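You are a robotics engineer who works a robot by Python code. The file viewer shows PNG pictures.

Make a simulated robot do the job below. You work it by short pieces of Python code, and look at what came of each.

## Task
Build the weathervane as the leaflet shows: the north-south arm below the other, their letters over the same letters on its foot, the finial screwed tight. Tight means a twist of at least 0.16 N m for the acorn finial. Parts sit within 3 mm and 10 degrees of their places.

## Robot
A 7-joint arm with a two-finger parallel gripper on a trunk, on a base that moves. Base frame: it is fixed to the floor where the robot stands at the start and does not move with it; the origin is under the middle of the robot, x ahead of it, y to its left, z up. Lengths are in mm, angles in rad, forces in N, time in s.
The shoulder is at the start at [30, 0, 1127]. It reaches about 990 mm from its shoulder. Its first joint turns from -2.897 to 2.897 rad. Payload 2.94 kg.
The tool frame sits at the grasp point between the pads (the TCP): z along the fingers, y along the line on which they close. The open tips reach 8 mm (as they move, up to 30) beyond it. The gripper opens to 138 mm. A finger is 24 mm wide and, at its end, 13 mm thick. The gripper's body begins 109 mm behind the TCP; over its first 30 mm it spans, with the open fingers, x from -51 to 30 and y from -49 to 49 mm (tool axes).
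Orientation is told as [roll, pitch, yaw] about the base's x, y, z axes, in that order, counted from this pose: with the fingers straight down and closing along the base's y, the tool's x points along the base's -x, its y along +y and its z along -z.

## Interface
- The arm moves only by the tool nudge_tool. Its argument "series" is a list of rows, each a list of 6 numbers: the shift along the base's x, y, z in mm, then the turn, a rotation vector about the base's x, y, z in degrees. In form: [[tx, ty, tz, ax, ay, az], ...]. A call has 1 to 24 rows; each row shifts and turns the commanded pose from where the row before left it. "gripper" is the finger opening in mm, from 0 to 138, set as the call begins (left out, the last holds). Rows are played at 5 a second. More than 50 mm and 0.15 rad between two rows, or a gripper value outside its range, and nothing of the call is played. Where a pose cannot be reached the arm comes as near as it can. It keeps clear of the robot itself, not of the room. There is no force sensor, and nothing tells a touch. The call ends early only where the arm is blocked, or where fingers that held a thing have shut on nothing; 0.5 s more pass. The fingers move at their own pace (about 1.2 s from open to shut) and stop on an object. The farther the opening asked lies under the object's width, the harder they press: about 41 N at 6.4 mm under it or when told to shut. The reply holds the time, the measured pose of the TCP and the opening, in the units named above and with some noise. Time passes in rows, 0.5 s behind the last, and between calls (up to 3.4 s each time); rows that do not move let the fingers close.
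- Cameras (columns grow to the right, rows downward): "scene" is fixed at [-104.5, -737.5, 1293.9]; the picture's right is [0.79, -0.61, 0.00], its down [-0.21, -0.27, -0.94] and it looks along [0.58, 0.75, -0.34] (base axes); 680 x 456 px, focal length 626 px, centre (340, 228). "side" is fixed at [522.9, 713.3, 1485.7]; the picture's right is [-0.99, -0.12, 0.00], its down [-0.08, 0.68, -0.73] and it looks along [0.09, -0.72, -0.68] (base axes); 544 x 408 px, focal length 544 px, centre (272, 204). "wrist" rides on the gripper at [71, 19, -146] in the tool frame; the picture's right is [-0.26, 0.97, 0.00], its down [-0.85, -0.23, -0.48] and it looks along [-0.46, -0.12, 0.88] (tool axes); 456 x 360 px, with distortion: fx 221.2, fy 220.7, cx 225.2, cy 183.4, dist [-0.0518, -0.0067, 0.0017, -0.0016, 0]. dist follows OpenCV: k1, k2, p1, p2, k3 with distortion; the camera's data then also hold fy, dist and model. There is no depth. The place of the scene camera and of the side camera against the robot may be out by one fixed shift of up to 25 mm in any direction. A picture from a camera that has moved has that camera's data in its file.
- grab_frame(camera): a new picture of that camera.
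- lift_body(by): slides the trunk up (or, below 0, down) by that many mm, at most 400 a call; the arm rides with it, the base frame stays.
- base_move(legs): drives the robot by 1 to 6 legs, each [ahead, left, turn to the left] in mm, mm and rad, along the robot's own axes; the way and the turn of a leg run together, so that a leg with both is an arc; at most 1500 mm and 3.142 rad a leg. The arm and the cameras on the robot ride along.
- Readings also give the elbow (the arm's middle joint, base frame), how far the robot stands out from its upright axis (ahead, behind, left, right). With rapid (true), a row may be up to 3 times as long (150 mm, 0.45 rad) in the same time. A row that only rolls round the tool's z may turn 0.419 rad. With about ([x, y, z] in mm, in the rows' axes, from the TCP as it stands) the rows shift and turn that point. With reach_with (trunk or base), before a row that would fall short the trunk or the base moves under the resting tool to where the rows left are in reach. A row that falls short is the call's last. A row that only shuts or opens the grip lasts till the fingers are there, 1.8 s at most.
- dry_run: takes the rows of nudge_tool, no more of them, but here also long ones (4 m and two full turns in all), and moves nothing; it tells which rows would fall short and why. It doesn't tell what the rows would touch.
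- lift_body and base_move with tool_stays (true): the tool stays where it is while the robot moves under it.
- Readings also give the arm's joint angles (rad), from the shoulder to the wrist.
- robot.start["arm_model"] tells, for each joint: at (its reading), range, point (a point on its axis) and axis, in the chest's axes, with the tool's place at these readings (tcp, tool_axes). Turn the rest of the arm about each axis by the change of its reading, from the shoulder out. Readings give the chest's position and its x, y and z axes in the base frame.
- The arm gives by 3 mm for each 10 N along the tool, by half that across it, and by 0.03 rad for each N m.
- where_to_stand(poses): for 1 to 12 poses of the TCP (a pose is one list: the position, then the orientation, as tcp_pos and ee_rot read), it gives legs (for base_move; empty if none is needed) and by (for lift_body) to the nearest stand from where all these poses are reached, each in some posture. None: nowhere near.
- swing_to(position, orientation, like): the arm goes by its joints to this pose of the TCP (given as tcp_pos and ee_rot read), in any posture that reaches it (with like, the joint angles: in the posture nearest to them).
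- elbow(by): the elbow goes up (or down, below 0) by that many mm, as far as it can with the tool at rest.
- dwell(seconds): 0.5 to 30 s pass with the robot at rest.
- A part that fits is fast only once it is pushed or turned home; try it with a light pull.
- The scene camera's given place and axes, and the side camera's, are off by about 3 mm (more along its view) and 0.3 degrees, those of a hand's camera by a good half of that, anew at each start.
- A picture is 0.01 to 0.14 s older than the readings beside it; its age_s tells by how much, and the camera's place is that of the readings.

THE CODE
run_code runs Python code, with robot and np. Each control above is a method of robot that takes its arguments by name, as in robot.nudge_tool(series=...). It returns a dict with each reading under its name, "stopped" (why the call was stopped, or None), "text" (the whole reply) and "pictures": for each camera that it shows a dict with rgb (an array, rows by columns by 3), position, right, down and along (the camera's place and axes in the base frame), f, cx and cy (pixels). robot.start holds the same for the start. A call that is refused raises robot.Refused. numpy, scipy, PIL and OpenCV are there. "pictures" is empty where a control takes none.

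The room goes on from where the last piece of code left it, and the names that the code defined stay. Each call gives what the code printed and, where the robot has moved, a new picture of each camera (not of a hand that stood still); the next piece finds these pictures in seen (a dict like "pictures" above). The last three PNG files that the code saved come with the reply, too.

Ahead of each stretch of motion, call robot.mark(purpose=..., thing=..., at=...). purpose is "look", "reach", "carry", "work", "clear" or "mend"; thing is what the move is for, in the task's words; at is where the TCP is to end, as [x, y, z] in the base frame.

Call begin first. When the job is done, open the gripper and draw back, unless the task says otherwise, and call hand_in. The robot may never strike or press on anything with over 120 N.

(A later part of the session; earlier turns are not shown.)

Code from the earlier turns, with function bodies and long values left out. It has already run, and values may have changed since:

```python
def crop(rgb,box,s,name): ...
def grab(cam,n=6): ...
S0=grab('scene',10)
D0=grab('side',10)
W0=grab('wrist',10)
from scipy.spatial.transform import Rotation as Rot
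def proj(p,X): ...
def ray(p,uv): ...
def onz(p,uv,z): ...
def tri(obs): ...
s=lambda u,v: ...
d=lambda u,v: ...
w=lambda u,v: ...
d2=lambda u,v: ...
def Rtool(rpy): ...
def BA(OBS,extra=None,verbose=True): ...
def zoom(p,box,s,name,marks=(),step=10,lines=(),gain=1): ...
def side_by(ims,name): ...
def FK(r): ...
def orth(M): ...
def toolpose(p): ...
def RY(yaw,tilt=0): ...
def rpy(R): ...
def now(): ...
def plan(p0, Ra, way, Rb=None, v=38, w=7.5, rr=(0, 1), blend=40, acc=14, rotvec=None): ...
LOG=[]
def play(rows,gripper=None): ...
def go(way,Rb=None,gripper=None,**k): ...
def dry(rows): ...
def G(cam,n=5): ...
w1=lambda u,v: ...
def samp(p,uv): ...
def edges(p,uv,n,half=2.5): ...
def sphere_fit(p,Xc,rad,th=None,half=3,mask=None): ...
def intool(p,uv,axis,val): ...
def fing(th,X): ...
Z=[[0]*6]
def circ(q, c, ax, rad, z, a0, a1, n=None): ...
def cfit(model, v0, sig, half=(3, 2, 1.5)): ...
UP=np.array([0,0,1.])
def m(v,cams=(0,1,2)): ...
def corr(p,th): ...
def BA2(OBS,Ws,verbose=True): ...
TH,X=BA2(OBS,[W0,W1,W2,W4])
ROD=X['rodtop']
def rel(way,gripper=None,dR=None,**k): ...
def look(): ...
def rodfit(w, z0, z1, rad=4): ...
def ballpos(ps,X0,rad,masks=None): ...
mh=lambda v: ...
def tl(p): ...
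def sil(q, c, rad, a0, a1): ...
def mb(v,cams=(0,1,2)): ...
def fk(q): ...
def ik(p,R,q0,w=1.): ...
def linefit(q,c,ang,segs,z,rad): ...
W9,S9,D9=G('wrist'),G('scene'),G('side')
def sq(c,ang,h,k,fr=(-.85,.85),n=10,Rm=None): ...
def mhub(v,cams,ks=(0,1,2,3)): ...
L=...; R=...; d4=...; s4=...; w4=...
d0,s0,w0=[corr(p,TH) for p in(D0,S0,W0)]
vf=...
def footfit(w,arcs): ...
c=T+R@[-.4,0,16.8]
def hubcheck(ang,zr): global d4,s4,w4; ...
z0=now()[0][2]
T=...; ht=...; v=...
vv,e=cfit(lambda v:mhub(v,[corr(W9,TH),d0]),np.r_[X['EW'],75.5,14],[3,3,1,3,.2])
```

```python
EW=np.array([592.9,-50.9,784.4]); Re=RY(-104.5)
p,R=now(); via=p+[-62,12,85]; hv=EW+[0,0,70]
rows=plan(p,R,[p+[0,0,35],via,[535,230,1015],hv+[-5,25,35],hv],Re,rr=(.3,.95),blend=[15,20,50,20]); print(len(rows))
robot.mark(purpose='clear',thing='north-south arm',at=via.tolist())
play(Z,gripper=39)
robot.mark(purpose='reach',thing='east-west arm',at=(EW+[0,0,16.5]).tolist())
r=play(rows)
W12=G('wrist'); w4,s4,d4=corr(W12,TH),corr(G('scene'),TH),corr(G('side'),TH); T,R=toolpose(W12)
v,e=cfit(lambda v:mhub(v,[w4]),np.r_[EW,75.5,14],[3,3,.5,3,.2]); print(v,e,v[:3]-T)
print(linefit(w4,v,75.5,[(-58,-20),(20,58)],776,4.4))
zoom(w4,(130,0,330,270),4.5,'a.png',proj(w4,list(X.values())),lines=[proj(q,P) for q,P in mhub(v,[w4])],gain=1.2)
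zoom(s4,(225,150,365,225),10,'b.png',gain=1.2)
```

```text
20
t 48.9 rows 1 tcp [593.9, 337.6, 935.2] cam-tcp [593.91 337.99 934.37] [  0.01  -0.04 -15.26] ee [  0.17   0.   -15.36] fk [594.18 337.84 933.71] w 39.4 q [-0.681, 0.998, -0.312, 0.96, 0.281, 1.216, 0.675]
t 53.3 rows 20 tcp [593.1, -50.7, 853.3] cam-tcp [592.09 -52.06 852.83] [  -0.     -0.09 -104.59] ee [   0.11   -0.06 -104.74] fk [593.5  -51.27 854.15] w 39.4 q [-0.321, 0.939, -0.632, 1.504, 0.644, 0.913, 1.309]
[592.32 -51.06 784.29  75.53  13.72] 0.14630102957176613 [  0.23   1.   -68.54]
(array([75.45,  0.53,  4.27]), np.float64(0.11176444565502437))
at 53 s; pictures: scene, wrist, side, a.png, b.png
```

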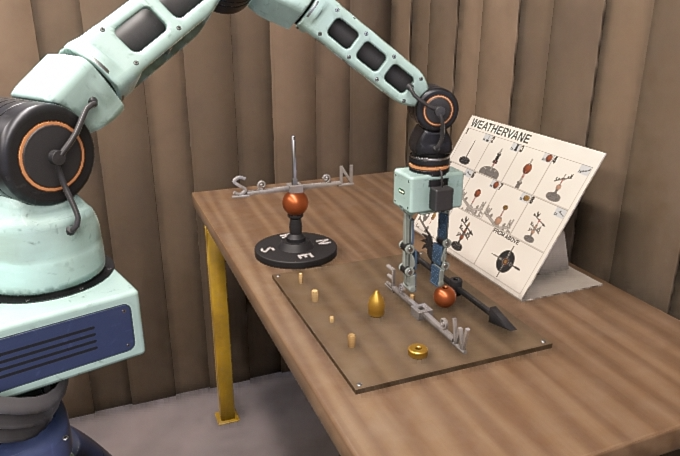

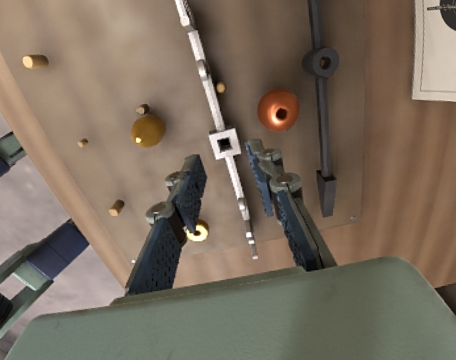

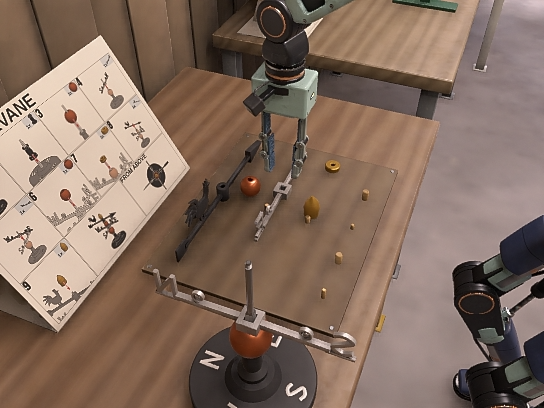

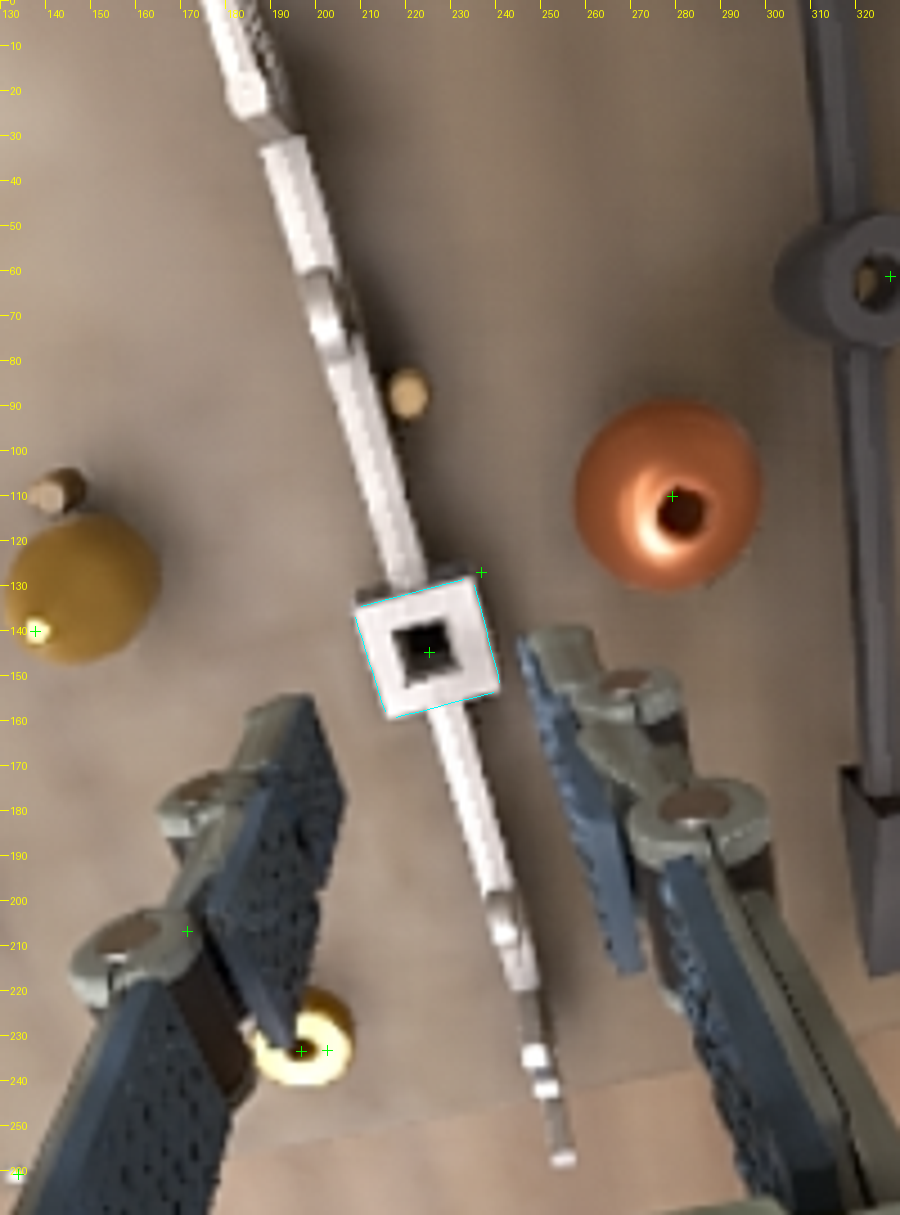

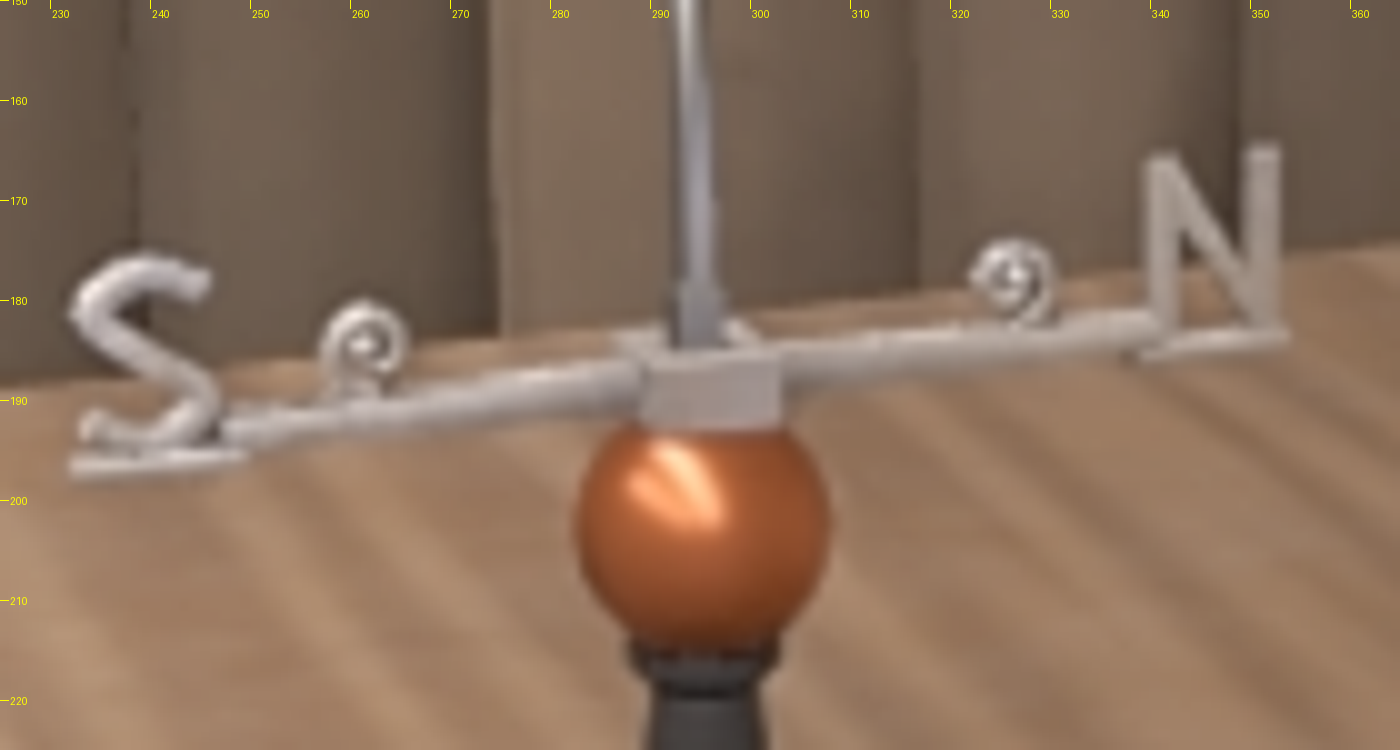

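```python
Wc=w4
r=rel([[.2,1,-52.5]],v=16,acc=7)
Wn=G('wrist'); w4=corr(Wn,TH); T,R=toolpose(Wn)
v,e=cfit(lambda v:mhub(v,[w4]),np.r_[T+R@[0,0,17],75.5,13.95],[3,3,.5,3,.2]); ht=R.T@(v[:3]-T); print(v,e,ht)
if np.abs(ht[:2]).max()<1.5 and e<.35:
    r=play(Z,gripper=20)
    if 24<r['width']<30:
        Rr=RY(74.45); t2=ROD+[0,0,14+33]
        robot.mark(purpose='carry',thing='east-west arm',at=[t2[0],t2[1],950])
        r=rel([[0,0,60],[0,10,125]],v=30,acc=11,blend=30)
        p,R=now()
        rows=plan(p,R,[[t2[0],t2[1]-190,t2[2]+5],t2],None,blend=50,v=19.5,acc=8); print(len(rows))
        print(Rot.from_matrix(Rr@R.T).as_rotvec(degrees=True))
```

```text
t 54.9 rows 6 tcp [592.8, -48.9, 802.6] cam-tcp [591.64 -50.86 801.69] [   0.16   -0.09 -104.62] ee [   0.11   -0.17 -104.74] fk [592.94 -51.33 802.82] w 39.4 q [-0.291, 1.023, -0.581, 1.497, 0.684, 0.829, 1.286]
[592.76 -50.31 784.56  75.6   13.73] 0.21270477992088505 [ 0.84  0.91 17.13]
t 55.7 rows 1 tcp [592.8, -48.8, 802.7] cam-tcp [591.7  -50.76 801.77] [   0.17   -0.09 -104.61] ee [   0.29   -0.06 -104.56] fk [593.37 -51.61 802.76] w 28.2 q [-0.291, 1.023, -0.581, 1.497, 0.684, 0.827, 1.286]
t 57.5 rows 7 tcp [592.8, -39.7, 927.0] cam-tcp [592.54 -40.04 926.25] [   0.05   -0.12 -104.64] ee [   0.29   -0.06 -104.56] fk [592.77 -41.67 927.36] w 28.2 q [-0.38, 0.826, -0.702, 1.492, 0.581, 1.037, 1.367]
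24
[ -0.03   0.2  179.09]
at 58 s; pictures: scene, wrist, side
```

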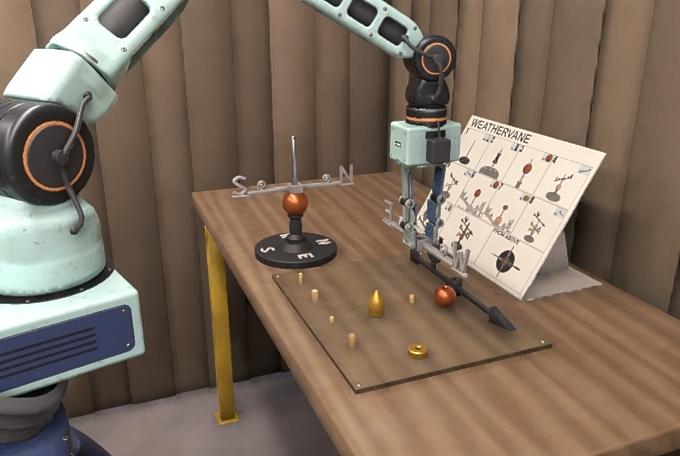

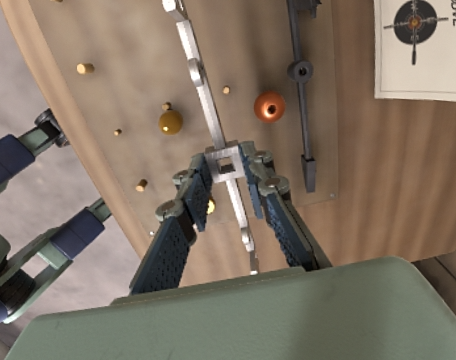

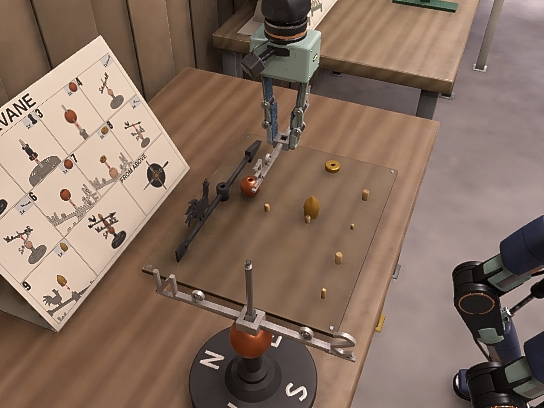

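```python
v,ht,T=hubcheck(75.5,None)
t2=ROD+[0,0,14+33]-Rr@[ht[0],ht[1],0]
p,R=now(); p=(p+np.array(r['tcp_pos'])+FK(r)[0])/3
rows=np.array(plan(p,R,[[t2[0],t2[1]-190,t2[2]+5],t2],None,blend=50,v=19.5,acc=8)); n=len(rows)
wt=np.minimum(1,np.minimum((np.arange(n)+.8)/2.4,(n-np.arange(n)-.2)/2.4)); rows[:,3:]=np.outer(wt/wt.sum(),Rot.from_matrix(Rr@R.T).as_rotvec(degrees=True)); print(n,rows[:,5].max())
dr=robot.dry_run(series=rows.tolist()); print(dr['text'])
if 'every row' in dr['text']:
    r=play(rows.tolist())
    Wn=G('wrist'); w4,s4,d4=corr(Wn,TH),corr(G('scene'),TH),corr(G('side'),TH); T,R=toolpose(Wn)
    v,e=cfit(lambda v:mhub(v,[w4]),np.r_[T+R@[ht[0],ht[1],17],74.5,13.95],[3,3,.3,3,.2]); print(v,e,R.T@(v[:3]-T),v[:3]-ROD)
    print(linefit(w4,v,74.5,[(-58,-20),(20,58)],v[2]-5.5,4.4))
    print(footfit(w4,[(20,70),(110,145),(215,250),(290,335)]))
    side_by([zoom(w4,(160,70,290,210),6,None,lines=L(w4),gain=1.2),zoom(d4,(215,205,285,300),9,None,lines=L(d4),gain=1.3)],'a.png')
    zoom(s4,(255,90,335,160),12,'b.png',lines=L(s4),gain=1.3)
```

```text
hub [592.76 -39.35 909.38  75.59  13.57] 0.1252010154652298 [ 0.76  0.02 16.87] [  -0.47 -377.15 -108.19]
24 8.079062317932497
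every row is in reach
t 62.7 rows 24 tcp [592.3, 338.8, 1064.5] cam-tcp [ 592.66  339.69 1064.15] [-0.03  0.07 74.53] ee [ 0.11 -0.06 74.43] fk [ 594.18  338.05 1063.56] w 28.2 q [-0.557, 0.922, -0.047, 0.696, 0.038, 1.527, -0.773]
[ 591.79  338.89 1047.15   74.92   13.96] 0.23018935363679596 [ 0.98  0.63 17.  ] [-1.44  1.09 29.58]
(array([74.7 , -0.71,  4.16]), np.float64(0.18900731248989155))
(array([-0.65, -0.04]), np.float64(89.07851504049513), np.float64(0.19485384409934783))
at 63 s; pictures: scene, wrist, side, a.png, b.png
```

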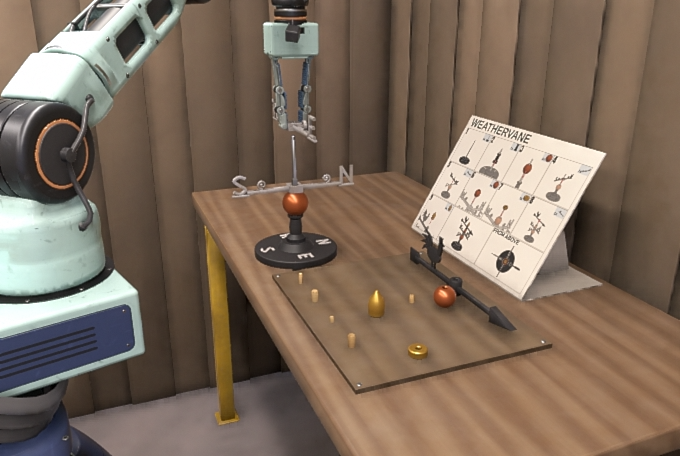

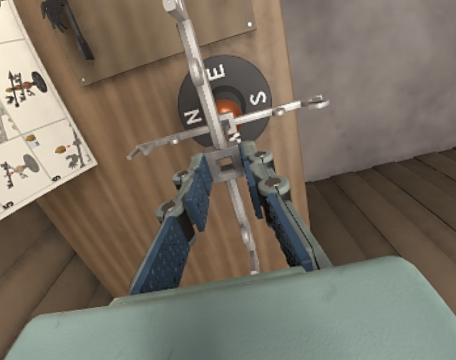

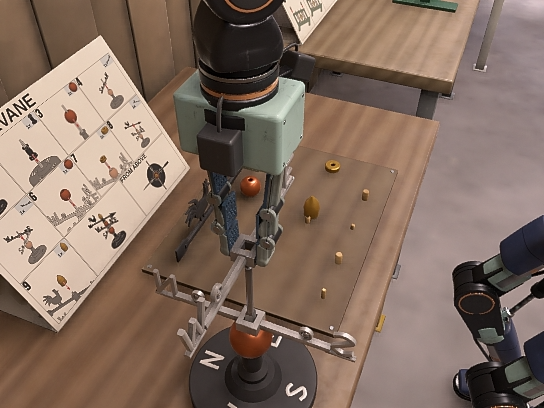

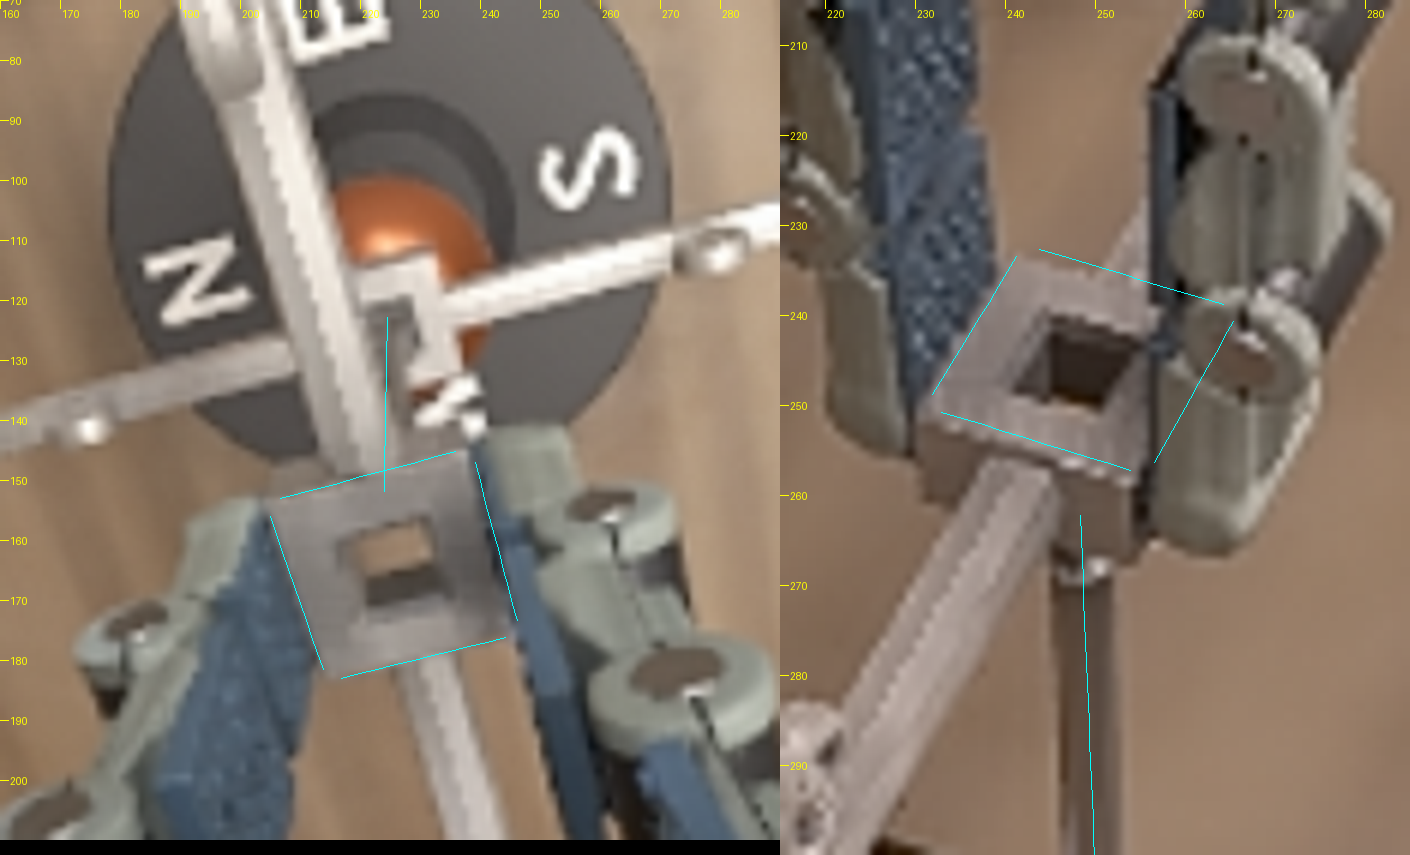

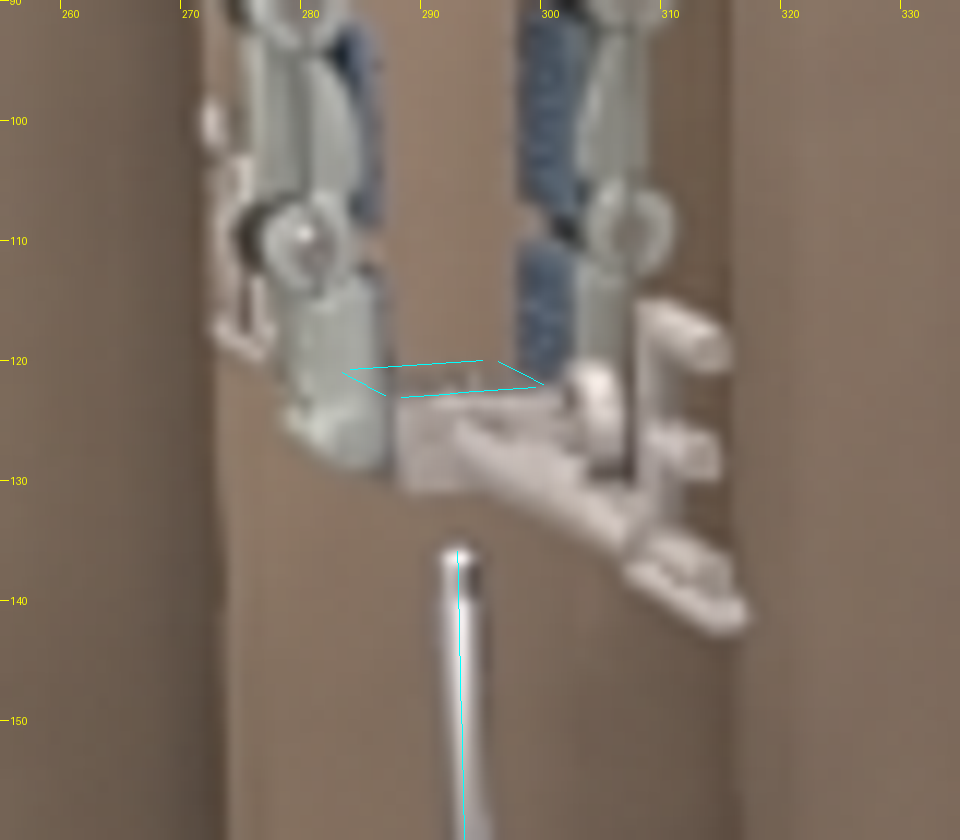

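```python
zt=np.mean([T[2],r['tcp_pos'][2],FK(r)[0][2]])-17
v2,e=cfit(lambda v:[(d4,sq(v[:3],74.6,13.95,0)),(d4,sq(v[:3],74.6,13.95,3)),(d4,sq(v[:3],74.6,13.95,2,fr=(.4,.9),n=5))],np.r_[v[:2],zt],[3,3,.1]); print('side',v2-ROD,e)
off=(np.array([-.6,1.0])+(v2-ROD)[:2])/2; print(off)
z0=zt+17
r=rel([[-off[0],-off[1],-8],[-off[0],-off[1],-24]],dR=Rot.from_euler('z',-.2,degrees=True).as_matrix(),v=11,acc=7,blend=4)
def hubcheck(ang,h0):
    global w4,s4,d4
    Wn=G('wrist'); w4,s4,d4=corr(Wn,TH),corr(G('scene'),TH),corr(G('side'),TH); T,R=toolpose(Wn)
    v,e=cfit(lambda v:mhub(v,[w4]),np.r_[T+R@h0,ang,13.95],[3,3,.3,3,.2]); print('hub',v,e,R.T@(v[:3]-T),v[:3]-ROD)
    return v,R.T@(v[:3]-T),T
def tcp():
    r,p,R=LOG[-1]; return (p+np.array(r['tcp_pos'])+FK(r)[0])/3
h0=np.array([.8,0,17])
v,ht,T=hubcheck(74.5,h0)
if abs(tcp()[2]-z0+24)<1.6 and np.abs(ht-h0).max()<1.:
    r=rel([[0,0,-73]],v=17,acc=7)
    v,ht,T=hubcheck(74.5,h0); print(rodfit(w4,960,1000))
    v2,e=cfit(lambda v:[(d4,sq(v[:3],74.5,13.95,0)),(d4,sq(v[:3],74.5,13.95,3))],np.r_[v[:2],tcp()[2]-17],[3,3,.1]); print('side',v2-ROD,e)
side_by([zoom(w4,(170,100,280,270),6,None,lines=L(w4),gain=1.2),zoom(d4,(215,245,285,355),9,None,lines=L(d4),gain=1.3)],'a.png')
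```

```text
side [-0.12  2.61 29.5 ] 0.22093110415200157
[-0.36  1.8 ]
t 63.8 rows 4 tcp [594.2, 336.7, 1040.3] cam-tcp [ 593.5   336.94 1041.11] [ 0.05  0.08 74.4 ] ee [ 0.23  0.06 74.31] fk [ 593.94  336.23 1039.54] w 28.2 q [-0.555, 0.915, -0.045, 0.777, 0.038, 1.454, -0.775]
hub [ 592.54  336.17 1024.12   74.63   14.03] 0.2305839035372091 [ 0.98  0.71 16.99] [-0.7  -1.64  6.56]
t 65.5 rows 7 tcp [594.9, 336.9, 966.4] cam-tcp [593.68 338.8  966.24] [ 0.14  0.11 74.39] ee [ 0.23 -0.06 74.31] fk [594.45 336.52 967.62] w 28.2 q [-0.555, 0.951, -0.038, 0.915, 0.033, 1.278, -0.775]
hub [592.65 338.18 949.26  74.96  14.08] 0.21477821595733318 [ 0.84  0.78 16.98] [ -0.58   0.37 -68.31]
(array([0.74, 3.93]), array([-0.86,  0.51,  0.  ]), np.float64(0.20354448744239972))
side [  0.15   0.61 -67.82] 0.10553106343764854
at 66 s; pictures: scene, wrist, side, a.png
```

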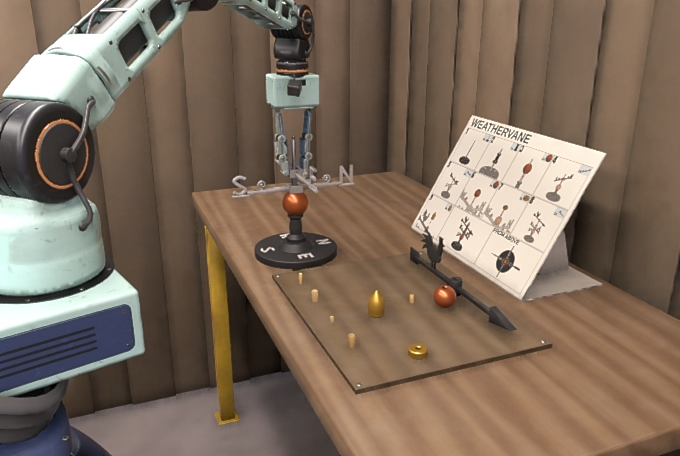

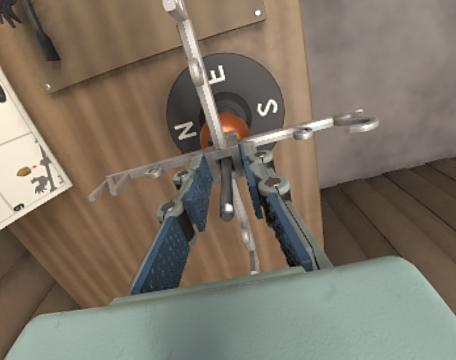

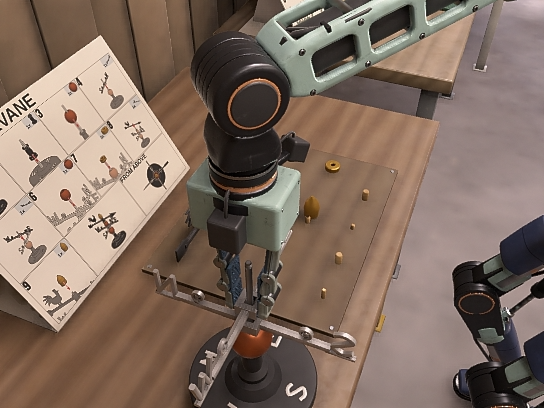

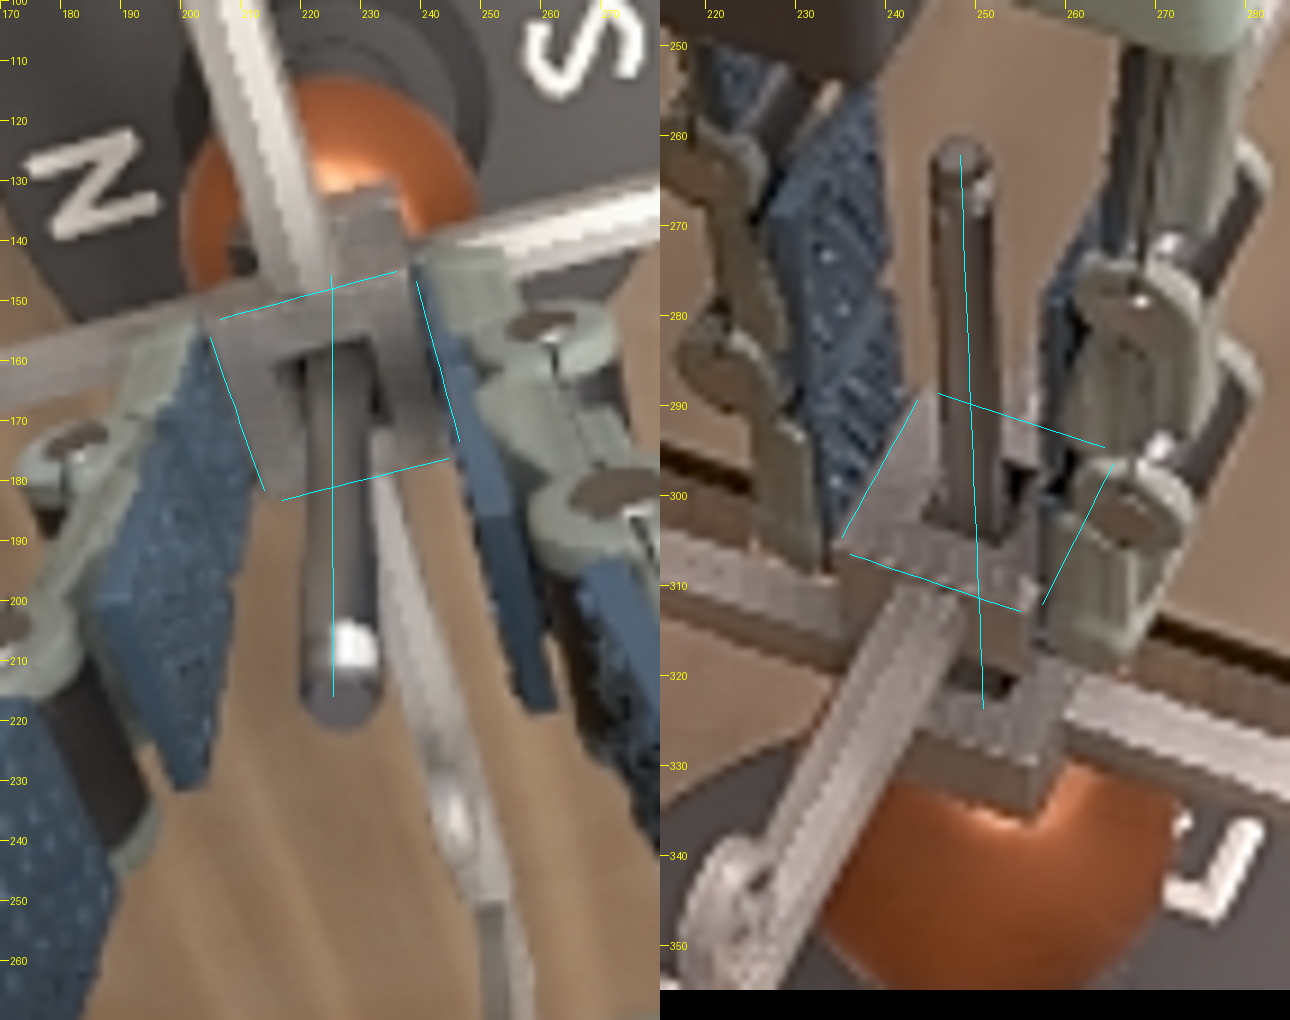

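```python
z0=tcp()[2]
r=rel([[0,.3,-4],[0,.3,-16.4]],v=6,acc=5,blend=2)
v,ht,T=hubcheck(74.5,h0); print(tcp()[2]-z0)
side_by([zoom(s4,(265,150,335,220),11,None,gain=1.2),zoom(d4,(215,275,285,360),9,None,lines=L(d4),gain=1.3)],'a.png')
uv,al,e=sphere_fit(W12,X['small'],19.8); uv9,al9,e9=sphere_fit(W9,X['small'],19.8)
SB,e=tri([(corr(W12,TH),uv),(corr(W9,TH),uv9),(d0,(250.41,186.37)),(s0,(444.87,296.5))]); print(SB,e,np.sin(al)*np.linalg.norm(SB-corr(W12,TH)['position']))
```

```text
t 66.6 rows 4 tcp [593.6, 338.0, 950.1] cam-tcp [593.3  338.24 950.11] [ 0.17  0.13 74.47] ee [ 0.23 -0.06 74.31] fk [594.24 336.74 951.42] w 28.2 q [-0.574, 0.967, -0.079, 0.935, 0.07, 1.244, -0.792]
hub [592.22 337.53 933.13  74.79  14.08] 0.21729722199499327 [ 0.93  0.8  16.98] [ -1.01  -0.27 -84.44]
-16.21108172238712
[653.7  -46.07 785.89] [array([ 0.98, -0.53]), array([ 0.33, -0.86]), array([-0.02, -0.13]), array([-0.39, -0.32])] 19.367432736365195
at 67 s; pictures: scene, wrist, side, a.png
```

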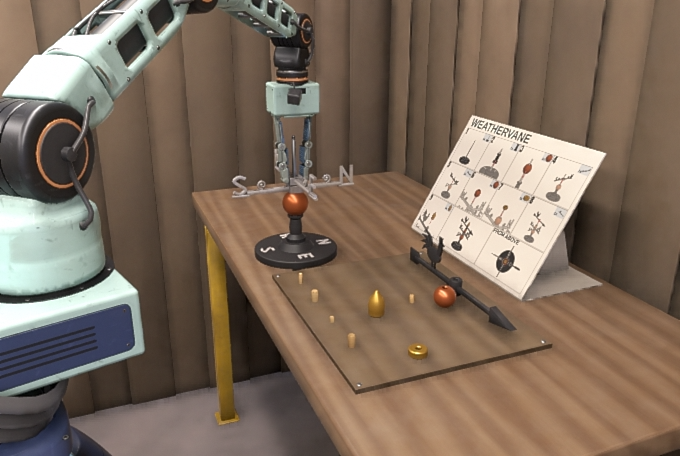

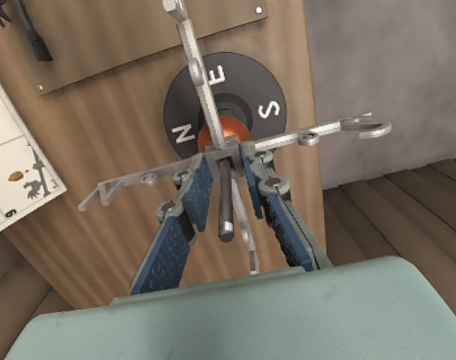

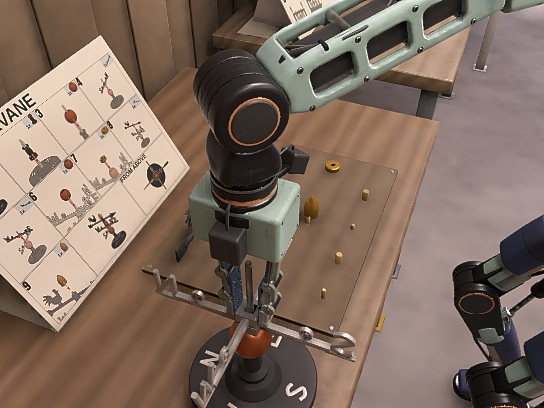

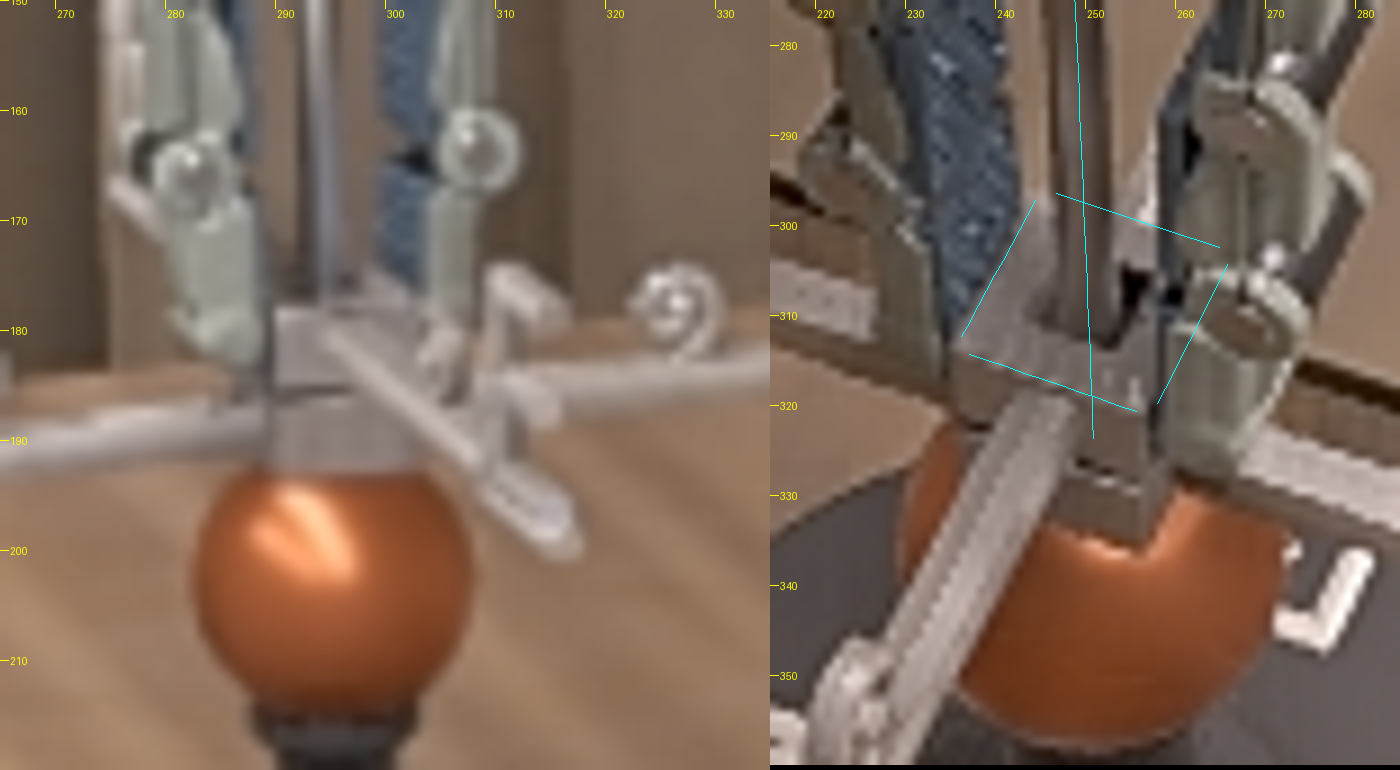

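```python
Ed=np.array([np.cos(np.radians(-105.55)),np.sin(np.radians(-105.55)),0]); Nd=np.cross(UP,Ed); Rq=RY(-15.5)
p,R=now(); p=tcp(); via=p+70*Ed+[0,0,85]; hv=SB+[0,0,70]
rows=plan(p,R,[p+[0,0,35],via,[570,160,1020],hv+[-8,22,35],hv],Rq,rr=(.28,.95),blend=[15,25,50,20]); print(len(rows))
robot.mark(purpose='clear',thing='east-west arm',at=via.tolist())
play(Z,gripper=54)
robot.mark(purpose='reach',thing='small copper ball',at=(SB+[0,0,17]).tolist())
r=play(rows)
W13,S13,D13=G('wrist'),G('scene'),G('side'); w4,s4,d4=[corr(q,TH) for q in(W13,S13,D13)]; T,R=toolpose(W13)
uv,al,e=sphere_fit(W13,SB,19.5); b=onz(w4,uv,785.8); print(b,b-T,e,np.sin(al)*np.linalg.norm(b-w4['position']))
side_by([zoom(s4,(225,140,365,275),6,None,gain=1.2),zoom(w4,(190,105,260,185),9,None,lines=[proj(w4,circ(w4,b,UP,5.8,18.5,-180,180))],gain=1.2)],'b.png')
```

```text
19
t 67.4 rows 1 tcp [593.7, 338.1, 950.0] cam-tcp [593.3  338.24 950.01] [ 0.17  0.13 74.48] ee [ 0.23  0.06 74.31] fk [594.16 336.77 950.54] w 53.5 q [-0.574, 0.969, -0.079, 0.934, 0.07, 1.244, -0.792]
t 71.7 rows 19 tcp [655.0, -47.0, 855.1] cam-tcp [654.61 -48.13 854.97] [ -0.     0.12 -15.72] ee [  0.06   0.   -15.76] fk [654.9  -48.37 856.02] w 53.5 q [-0.133, 1.018, -0.386, 1.19, 0.391, 1.004, -0.021]
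[654.1  -46.16 785.8 ] [ -0.52   1.97 -69.17] 0.13082719983501986 19.44247886549575
at 72 s; pictures: scene, wrist, side, b.png
```

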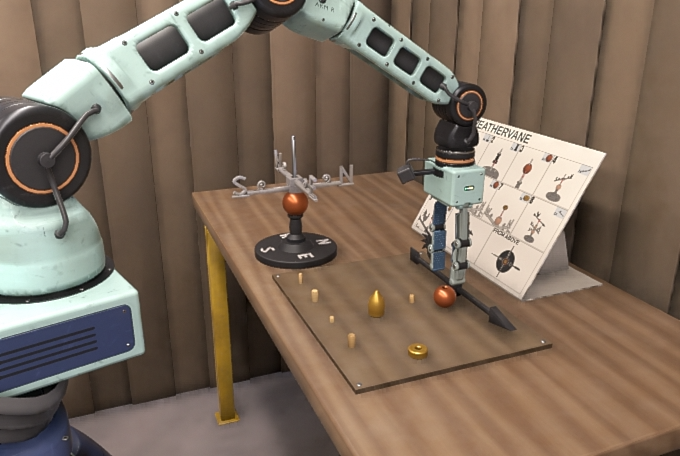

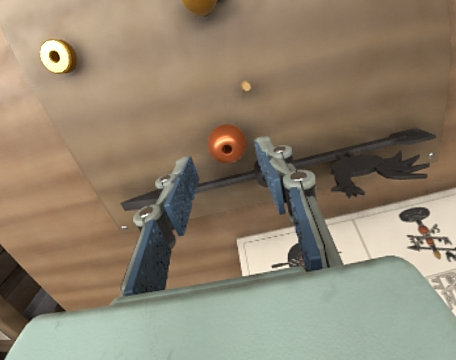

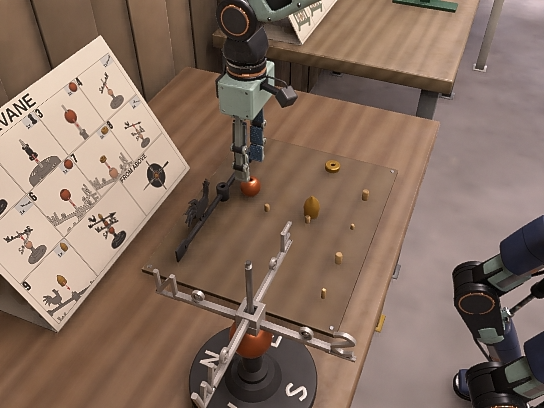

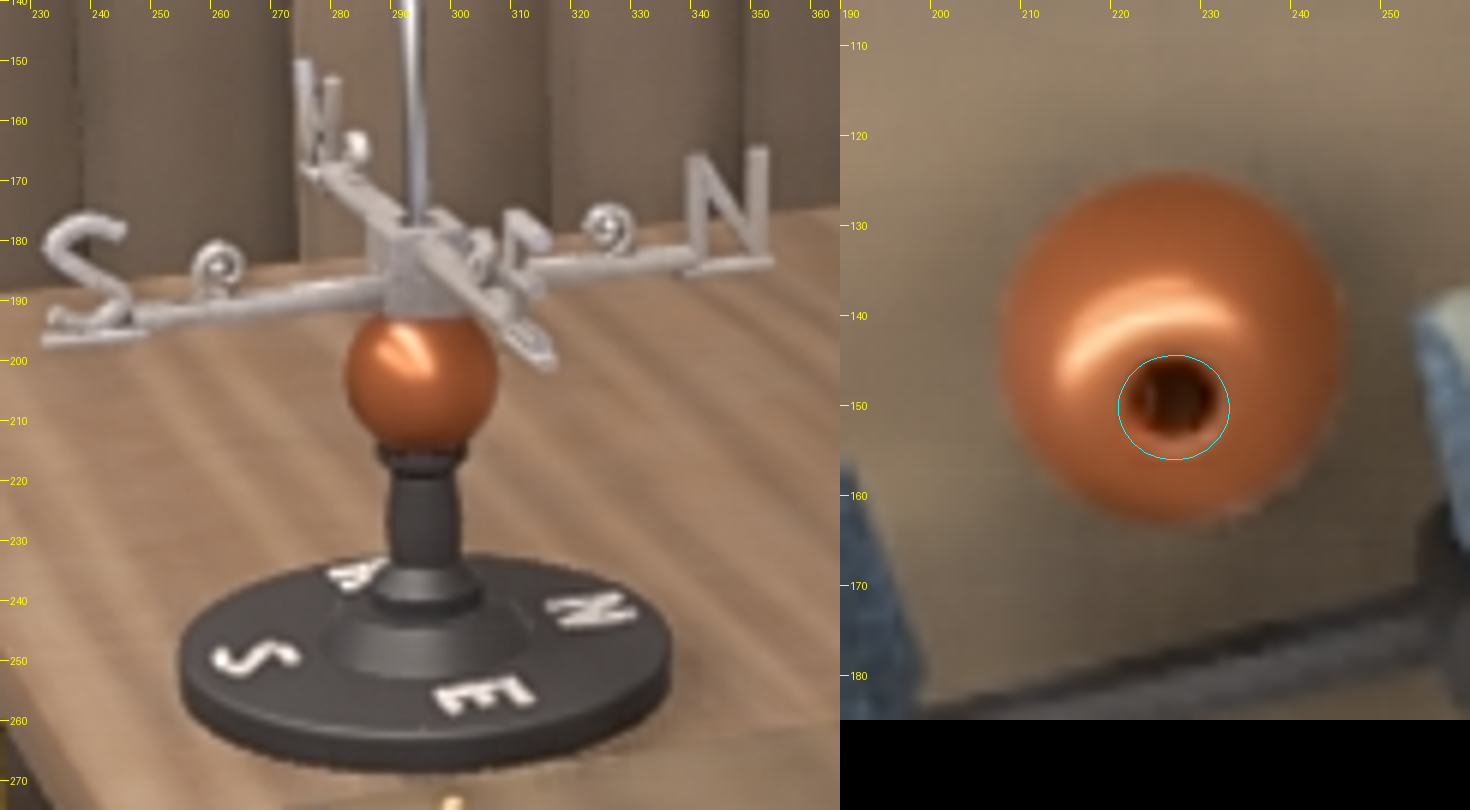

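```python
r=rel([[-.5,2,-20],[-.5,2,-52.5]],v=16,acc=7,blend=10)
W14=G('wrist'); w4=corr(W14,TH); T,R=toolpose(W14)
uv,al,e=sphere_fit(W14,SB,19.5); b=onz(w4,uv,785.8+T[2]-tcp()[2]); bt=R.T@(b-T); print(b,bt,e,np.sin(al)*np.linalg.norm(b-w4['position']))
if abs(bt[1])<1.3 and abs(bt[0])<3 and e<.4:
    r=play(Z,gripper=31)
    if 35<r['width']<41:
        p=tcp(); R=now()[1]; t2=ROD+[0,0,18.3+12]-Rq@[bt[0],0,bt[2]]
        robot.mark(purpose='carry',thing='small copper ball',at=[t2[0],t2[1],968])
        r=play(plan(p,R,[p+[-5,0,115],[t2[0]+5,t2[1]-170,t2[2]+4],t2],R,blend=[55,80]))
        W15=G('wrist'); w4,s4,d4=corr(W15,TH),corr(G('scene'),TH),corr(G('side'),TH); T,R=toolpose(W15)
        b=tcp()+R@[bt[0],0,bt[2]]; print('by pose',b-ROD)
        rodline=[ROD+[0,0,z] for z in np.linspace(-85,50,30)]
        side_by([zoom(W14,(190,130,260,200),6,None),zoom(w4,(190,90,260,200),6,None,lines=[proj(w4,rodline)]),zoom(d4,(220,215,280,290),9,None,lines=[proj(d4,rodline),proj(d4,sil(d4,b,19.5,0,360))])],'a.png')
        zoom(s4,(270,95,320,150),14,'b.png',lines=[proj(s4,rodline),proj(s4,sil(s4,b,19.5,0,360))])
```

```text
t 73.2 rows 6 tcp [653.9, -45.8, 803.1] cam-tcp [653.95 -44.34 802.57] [ -0.09  -0.01 -15.61] ee [  0.    0.  -15.7] fk [654.22 -45.55 803.02] w 53.5 q [-0.124, 1.103, -0.36, 1.183, 0.405, 0.923, -0.023]
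[655.04 -45.46 785.48] [-1.35 -0.76 17.1 ] 0.24732657846687486 19.851370414481316
t 74.4 rows 1 tcp [653.9, -45.9, 803.3] cam-tcp [653.94 -44.47 802.79] [ -0.05  -0.04 -15.62] ee [  0.11  -0.06 -15.7 ] fk [653.95 -44.48 803.54] w 38.8 q [-0.124, 1.101, -0.358, 1.185, 0.405, 0.923, -0.023]
t 78.3 rows 17 tcp [591.4, 338.9, 1065.4] cam-tcp [ 590.91  337.47 1064.  ] [  0.04   0.01 -15.74] ee [  0.    -0.06 -15.7 ] fk [ 592.35  337.17 1064.84] w 38.8 q [-0.684, 0.929, -0.4, 0.723, 0.318, 1.532, 0.698]
by pose [-0.38 -0.31 30.08]
at 78 s; pictures: scene, wrist, side, a.png, b.png
```

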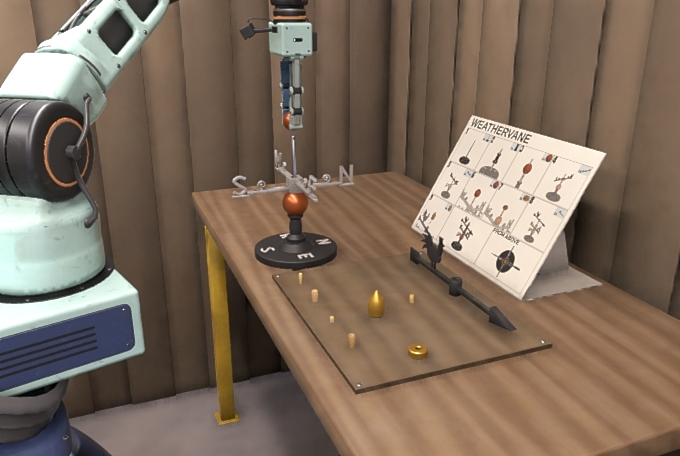

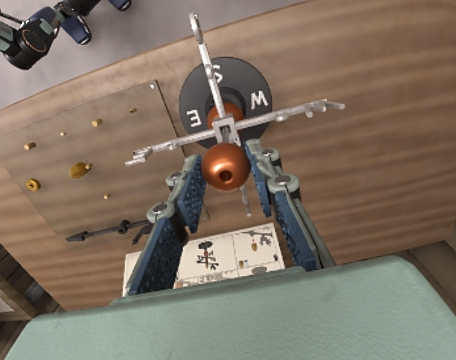

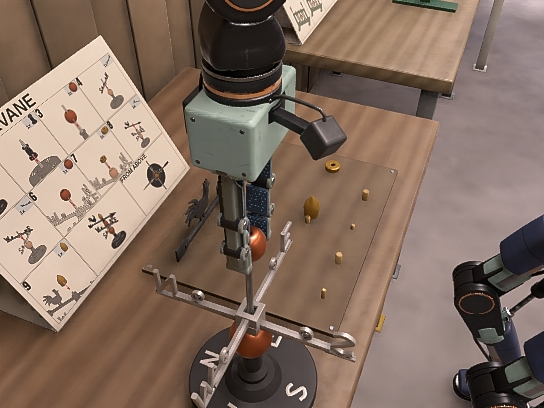

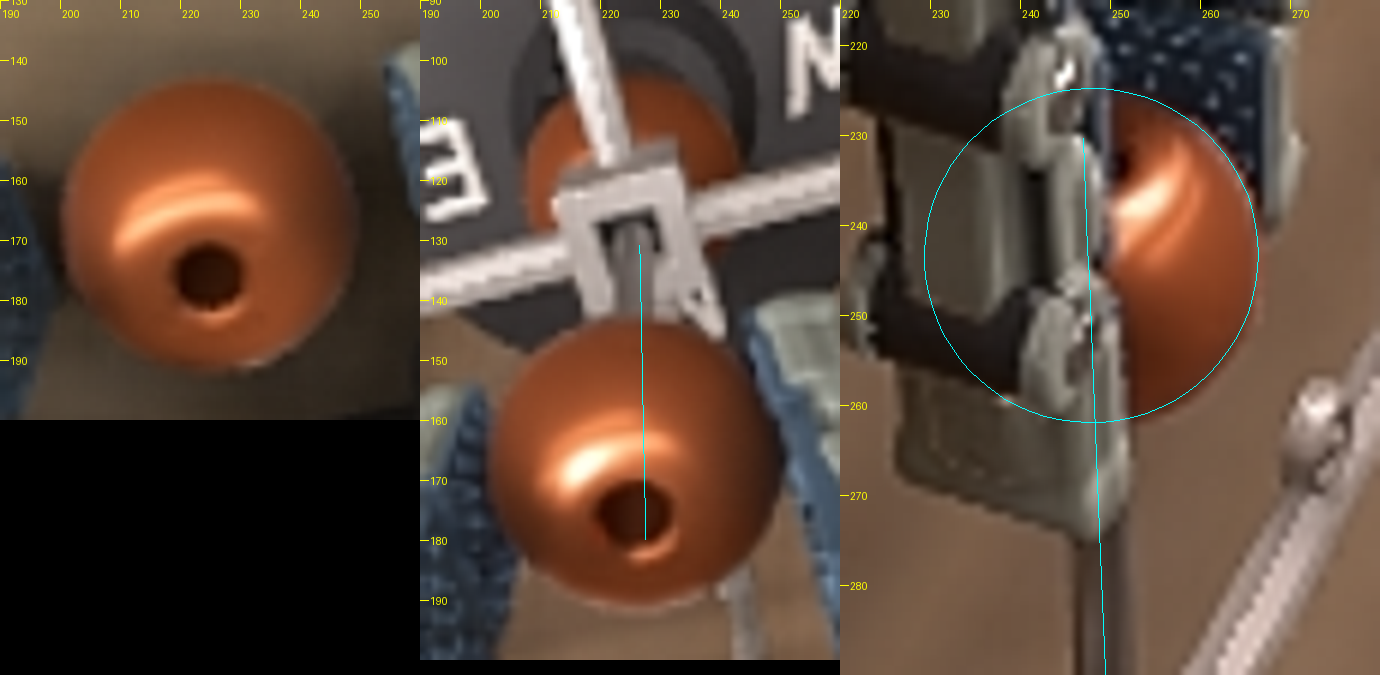

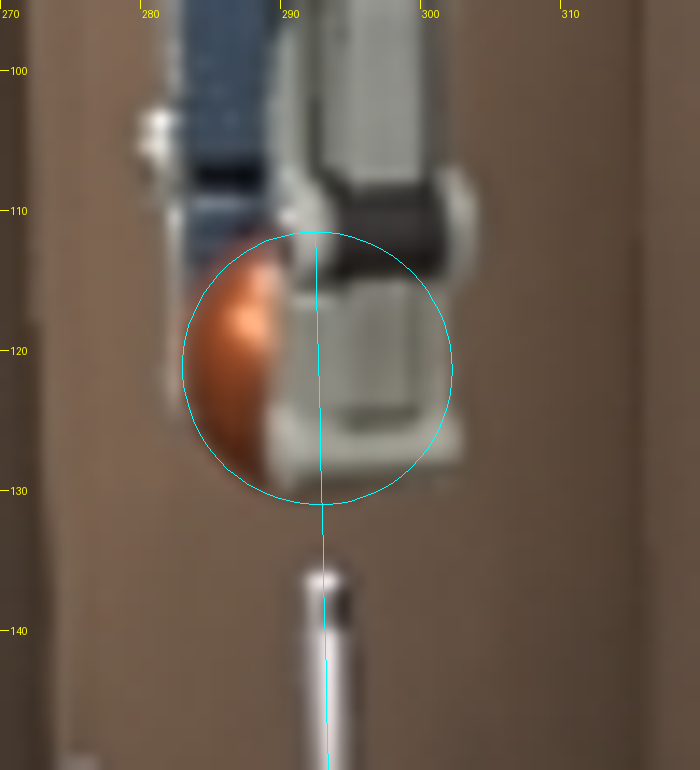

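```python
def ballcheck():
    global w4,s4,d4
    Wn=G('wrist'); w4,s4,d4=corr(Wn,TH),corr(G('scene'),TH),corr(G('side'),TH); wt_=tl(Wn)
    v,e=cfit(lambda v:[(wt_,sil(wt_,v,19.5,a,b)) for a,b in((10,65),(115,250),(290,330))],[bt[0],0,bt[2]],[2,2,.3]); print('ball in tool',v,e); return v
b0=ballcheck(); z0=tcp()[2]
r=rel([[.3,.1,-7],[.3,.1,-22]],v=10,acc=7,blend=3)
b1=ballcheck(); print(tcp()[2]-z0)
if abs(tcp()[2]-z0+22)<1.5 and np.abs(b1-b0).max()<.8:
    r=rel([[0,0,-74.5]],v=13,acc=6)
    b1=ballcheck(); print(tcp()[2]-z0,tcp()+Rq@b1-ROD)
rodline=[ROD+[0,0,z] for z in np.linspace(-85,0,30)]
side_by([zoom(w4,(180,110,270,240),6,None,lines=[proj(w4,rodline)]),zoom(s4,(260,125,330,220),9,None,lines=[proj(s4,rodline)])],'a.png')
```

```text
ball in tool [-0.25 -0.21 16.87] 0.41921000621340787
t 79.3 rows 4 tcp [593.0, 338.5, 1043.5] cam-tcp [ 591.96  337.24 1042.59] [  0.02   0.1  -15.6 ] ee [  0.11  -0.06 -15.7 ] fk [ 592.27  337.55 1043.12] w 38.8 q [-0.693, 0.929, -0.396, 0.787, 0.318, 1.47, 0.689]
ball in tool [-0.43 -0.16 16.84] 0.34531809389214274
-21.678070132995344
t 81.2 rows 8 tcp [592.3, 338.3, 969.6] cam-tcp [591.78 337.63 969.58] [ -0.03   0.04 -15.73] ee [  0.    0.  -15.7] fk [592.2  338.45 968.86] w 38.8 q [-0.707, 0.969, -0.375, 0.927, 0.321, 1.293, 0.67]
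ball in tool [-0.79 -0.25 16.77] 0.3467435009407657
-95.39844449307668 [ -0.45  -0.13 -64.99]
at 81 s; pictures: scene, wrist, side, a.png
```

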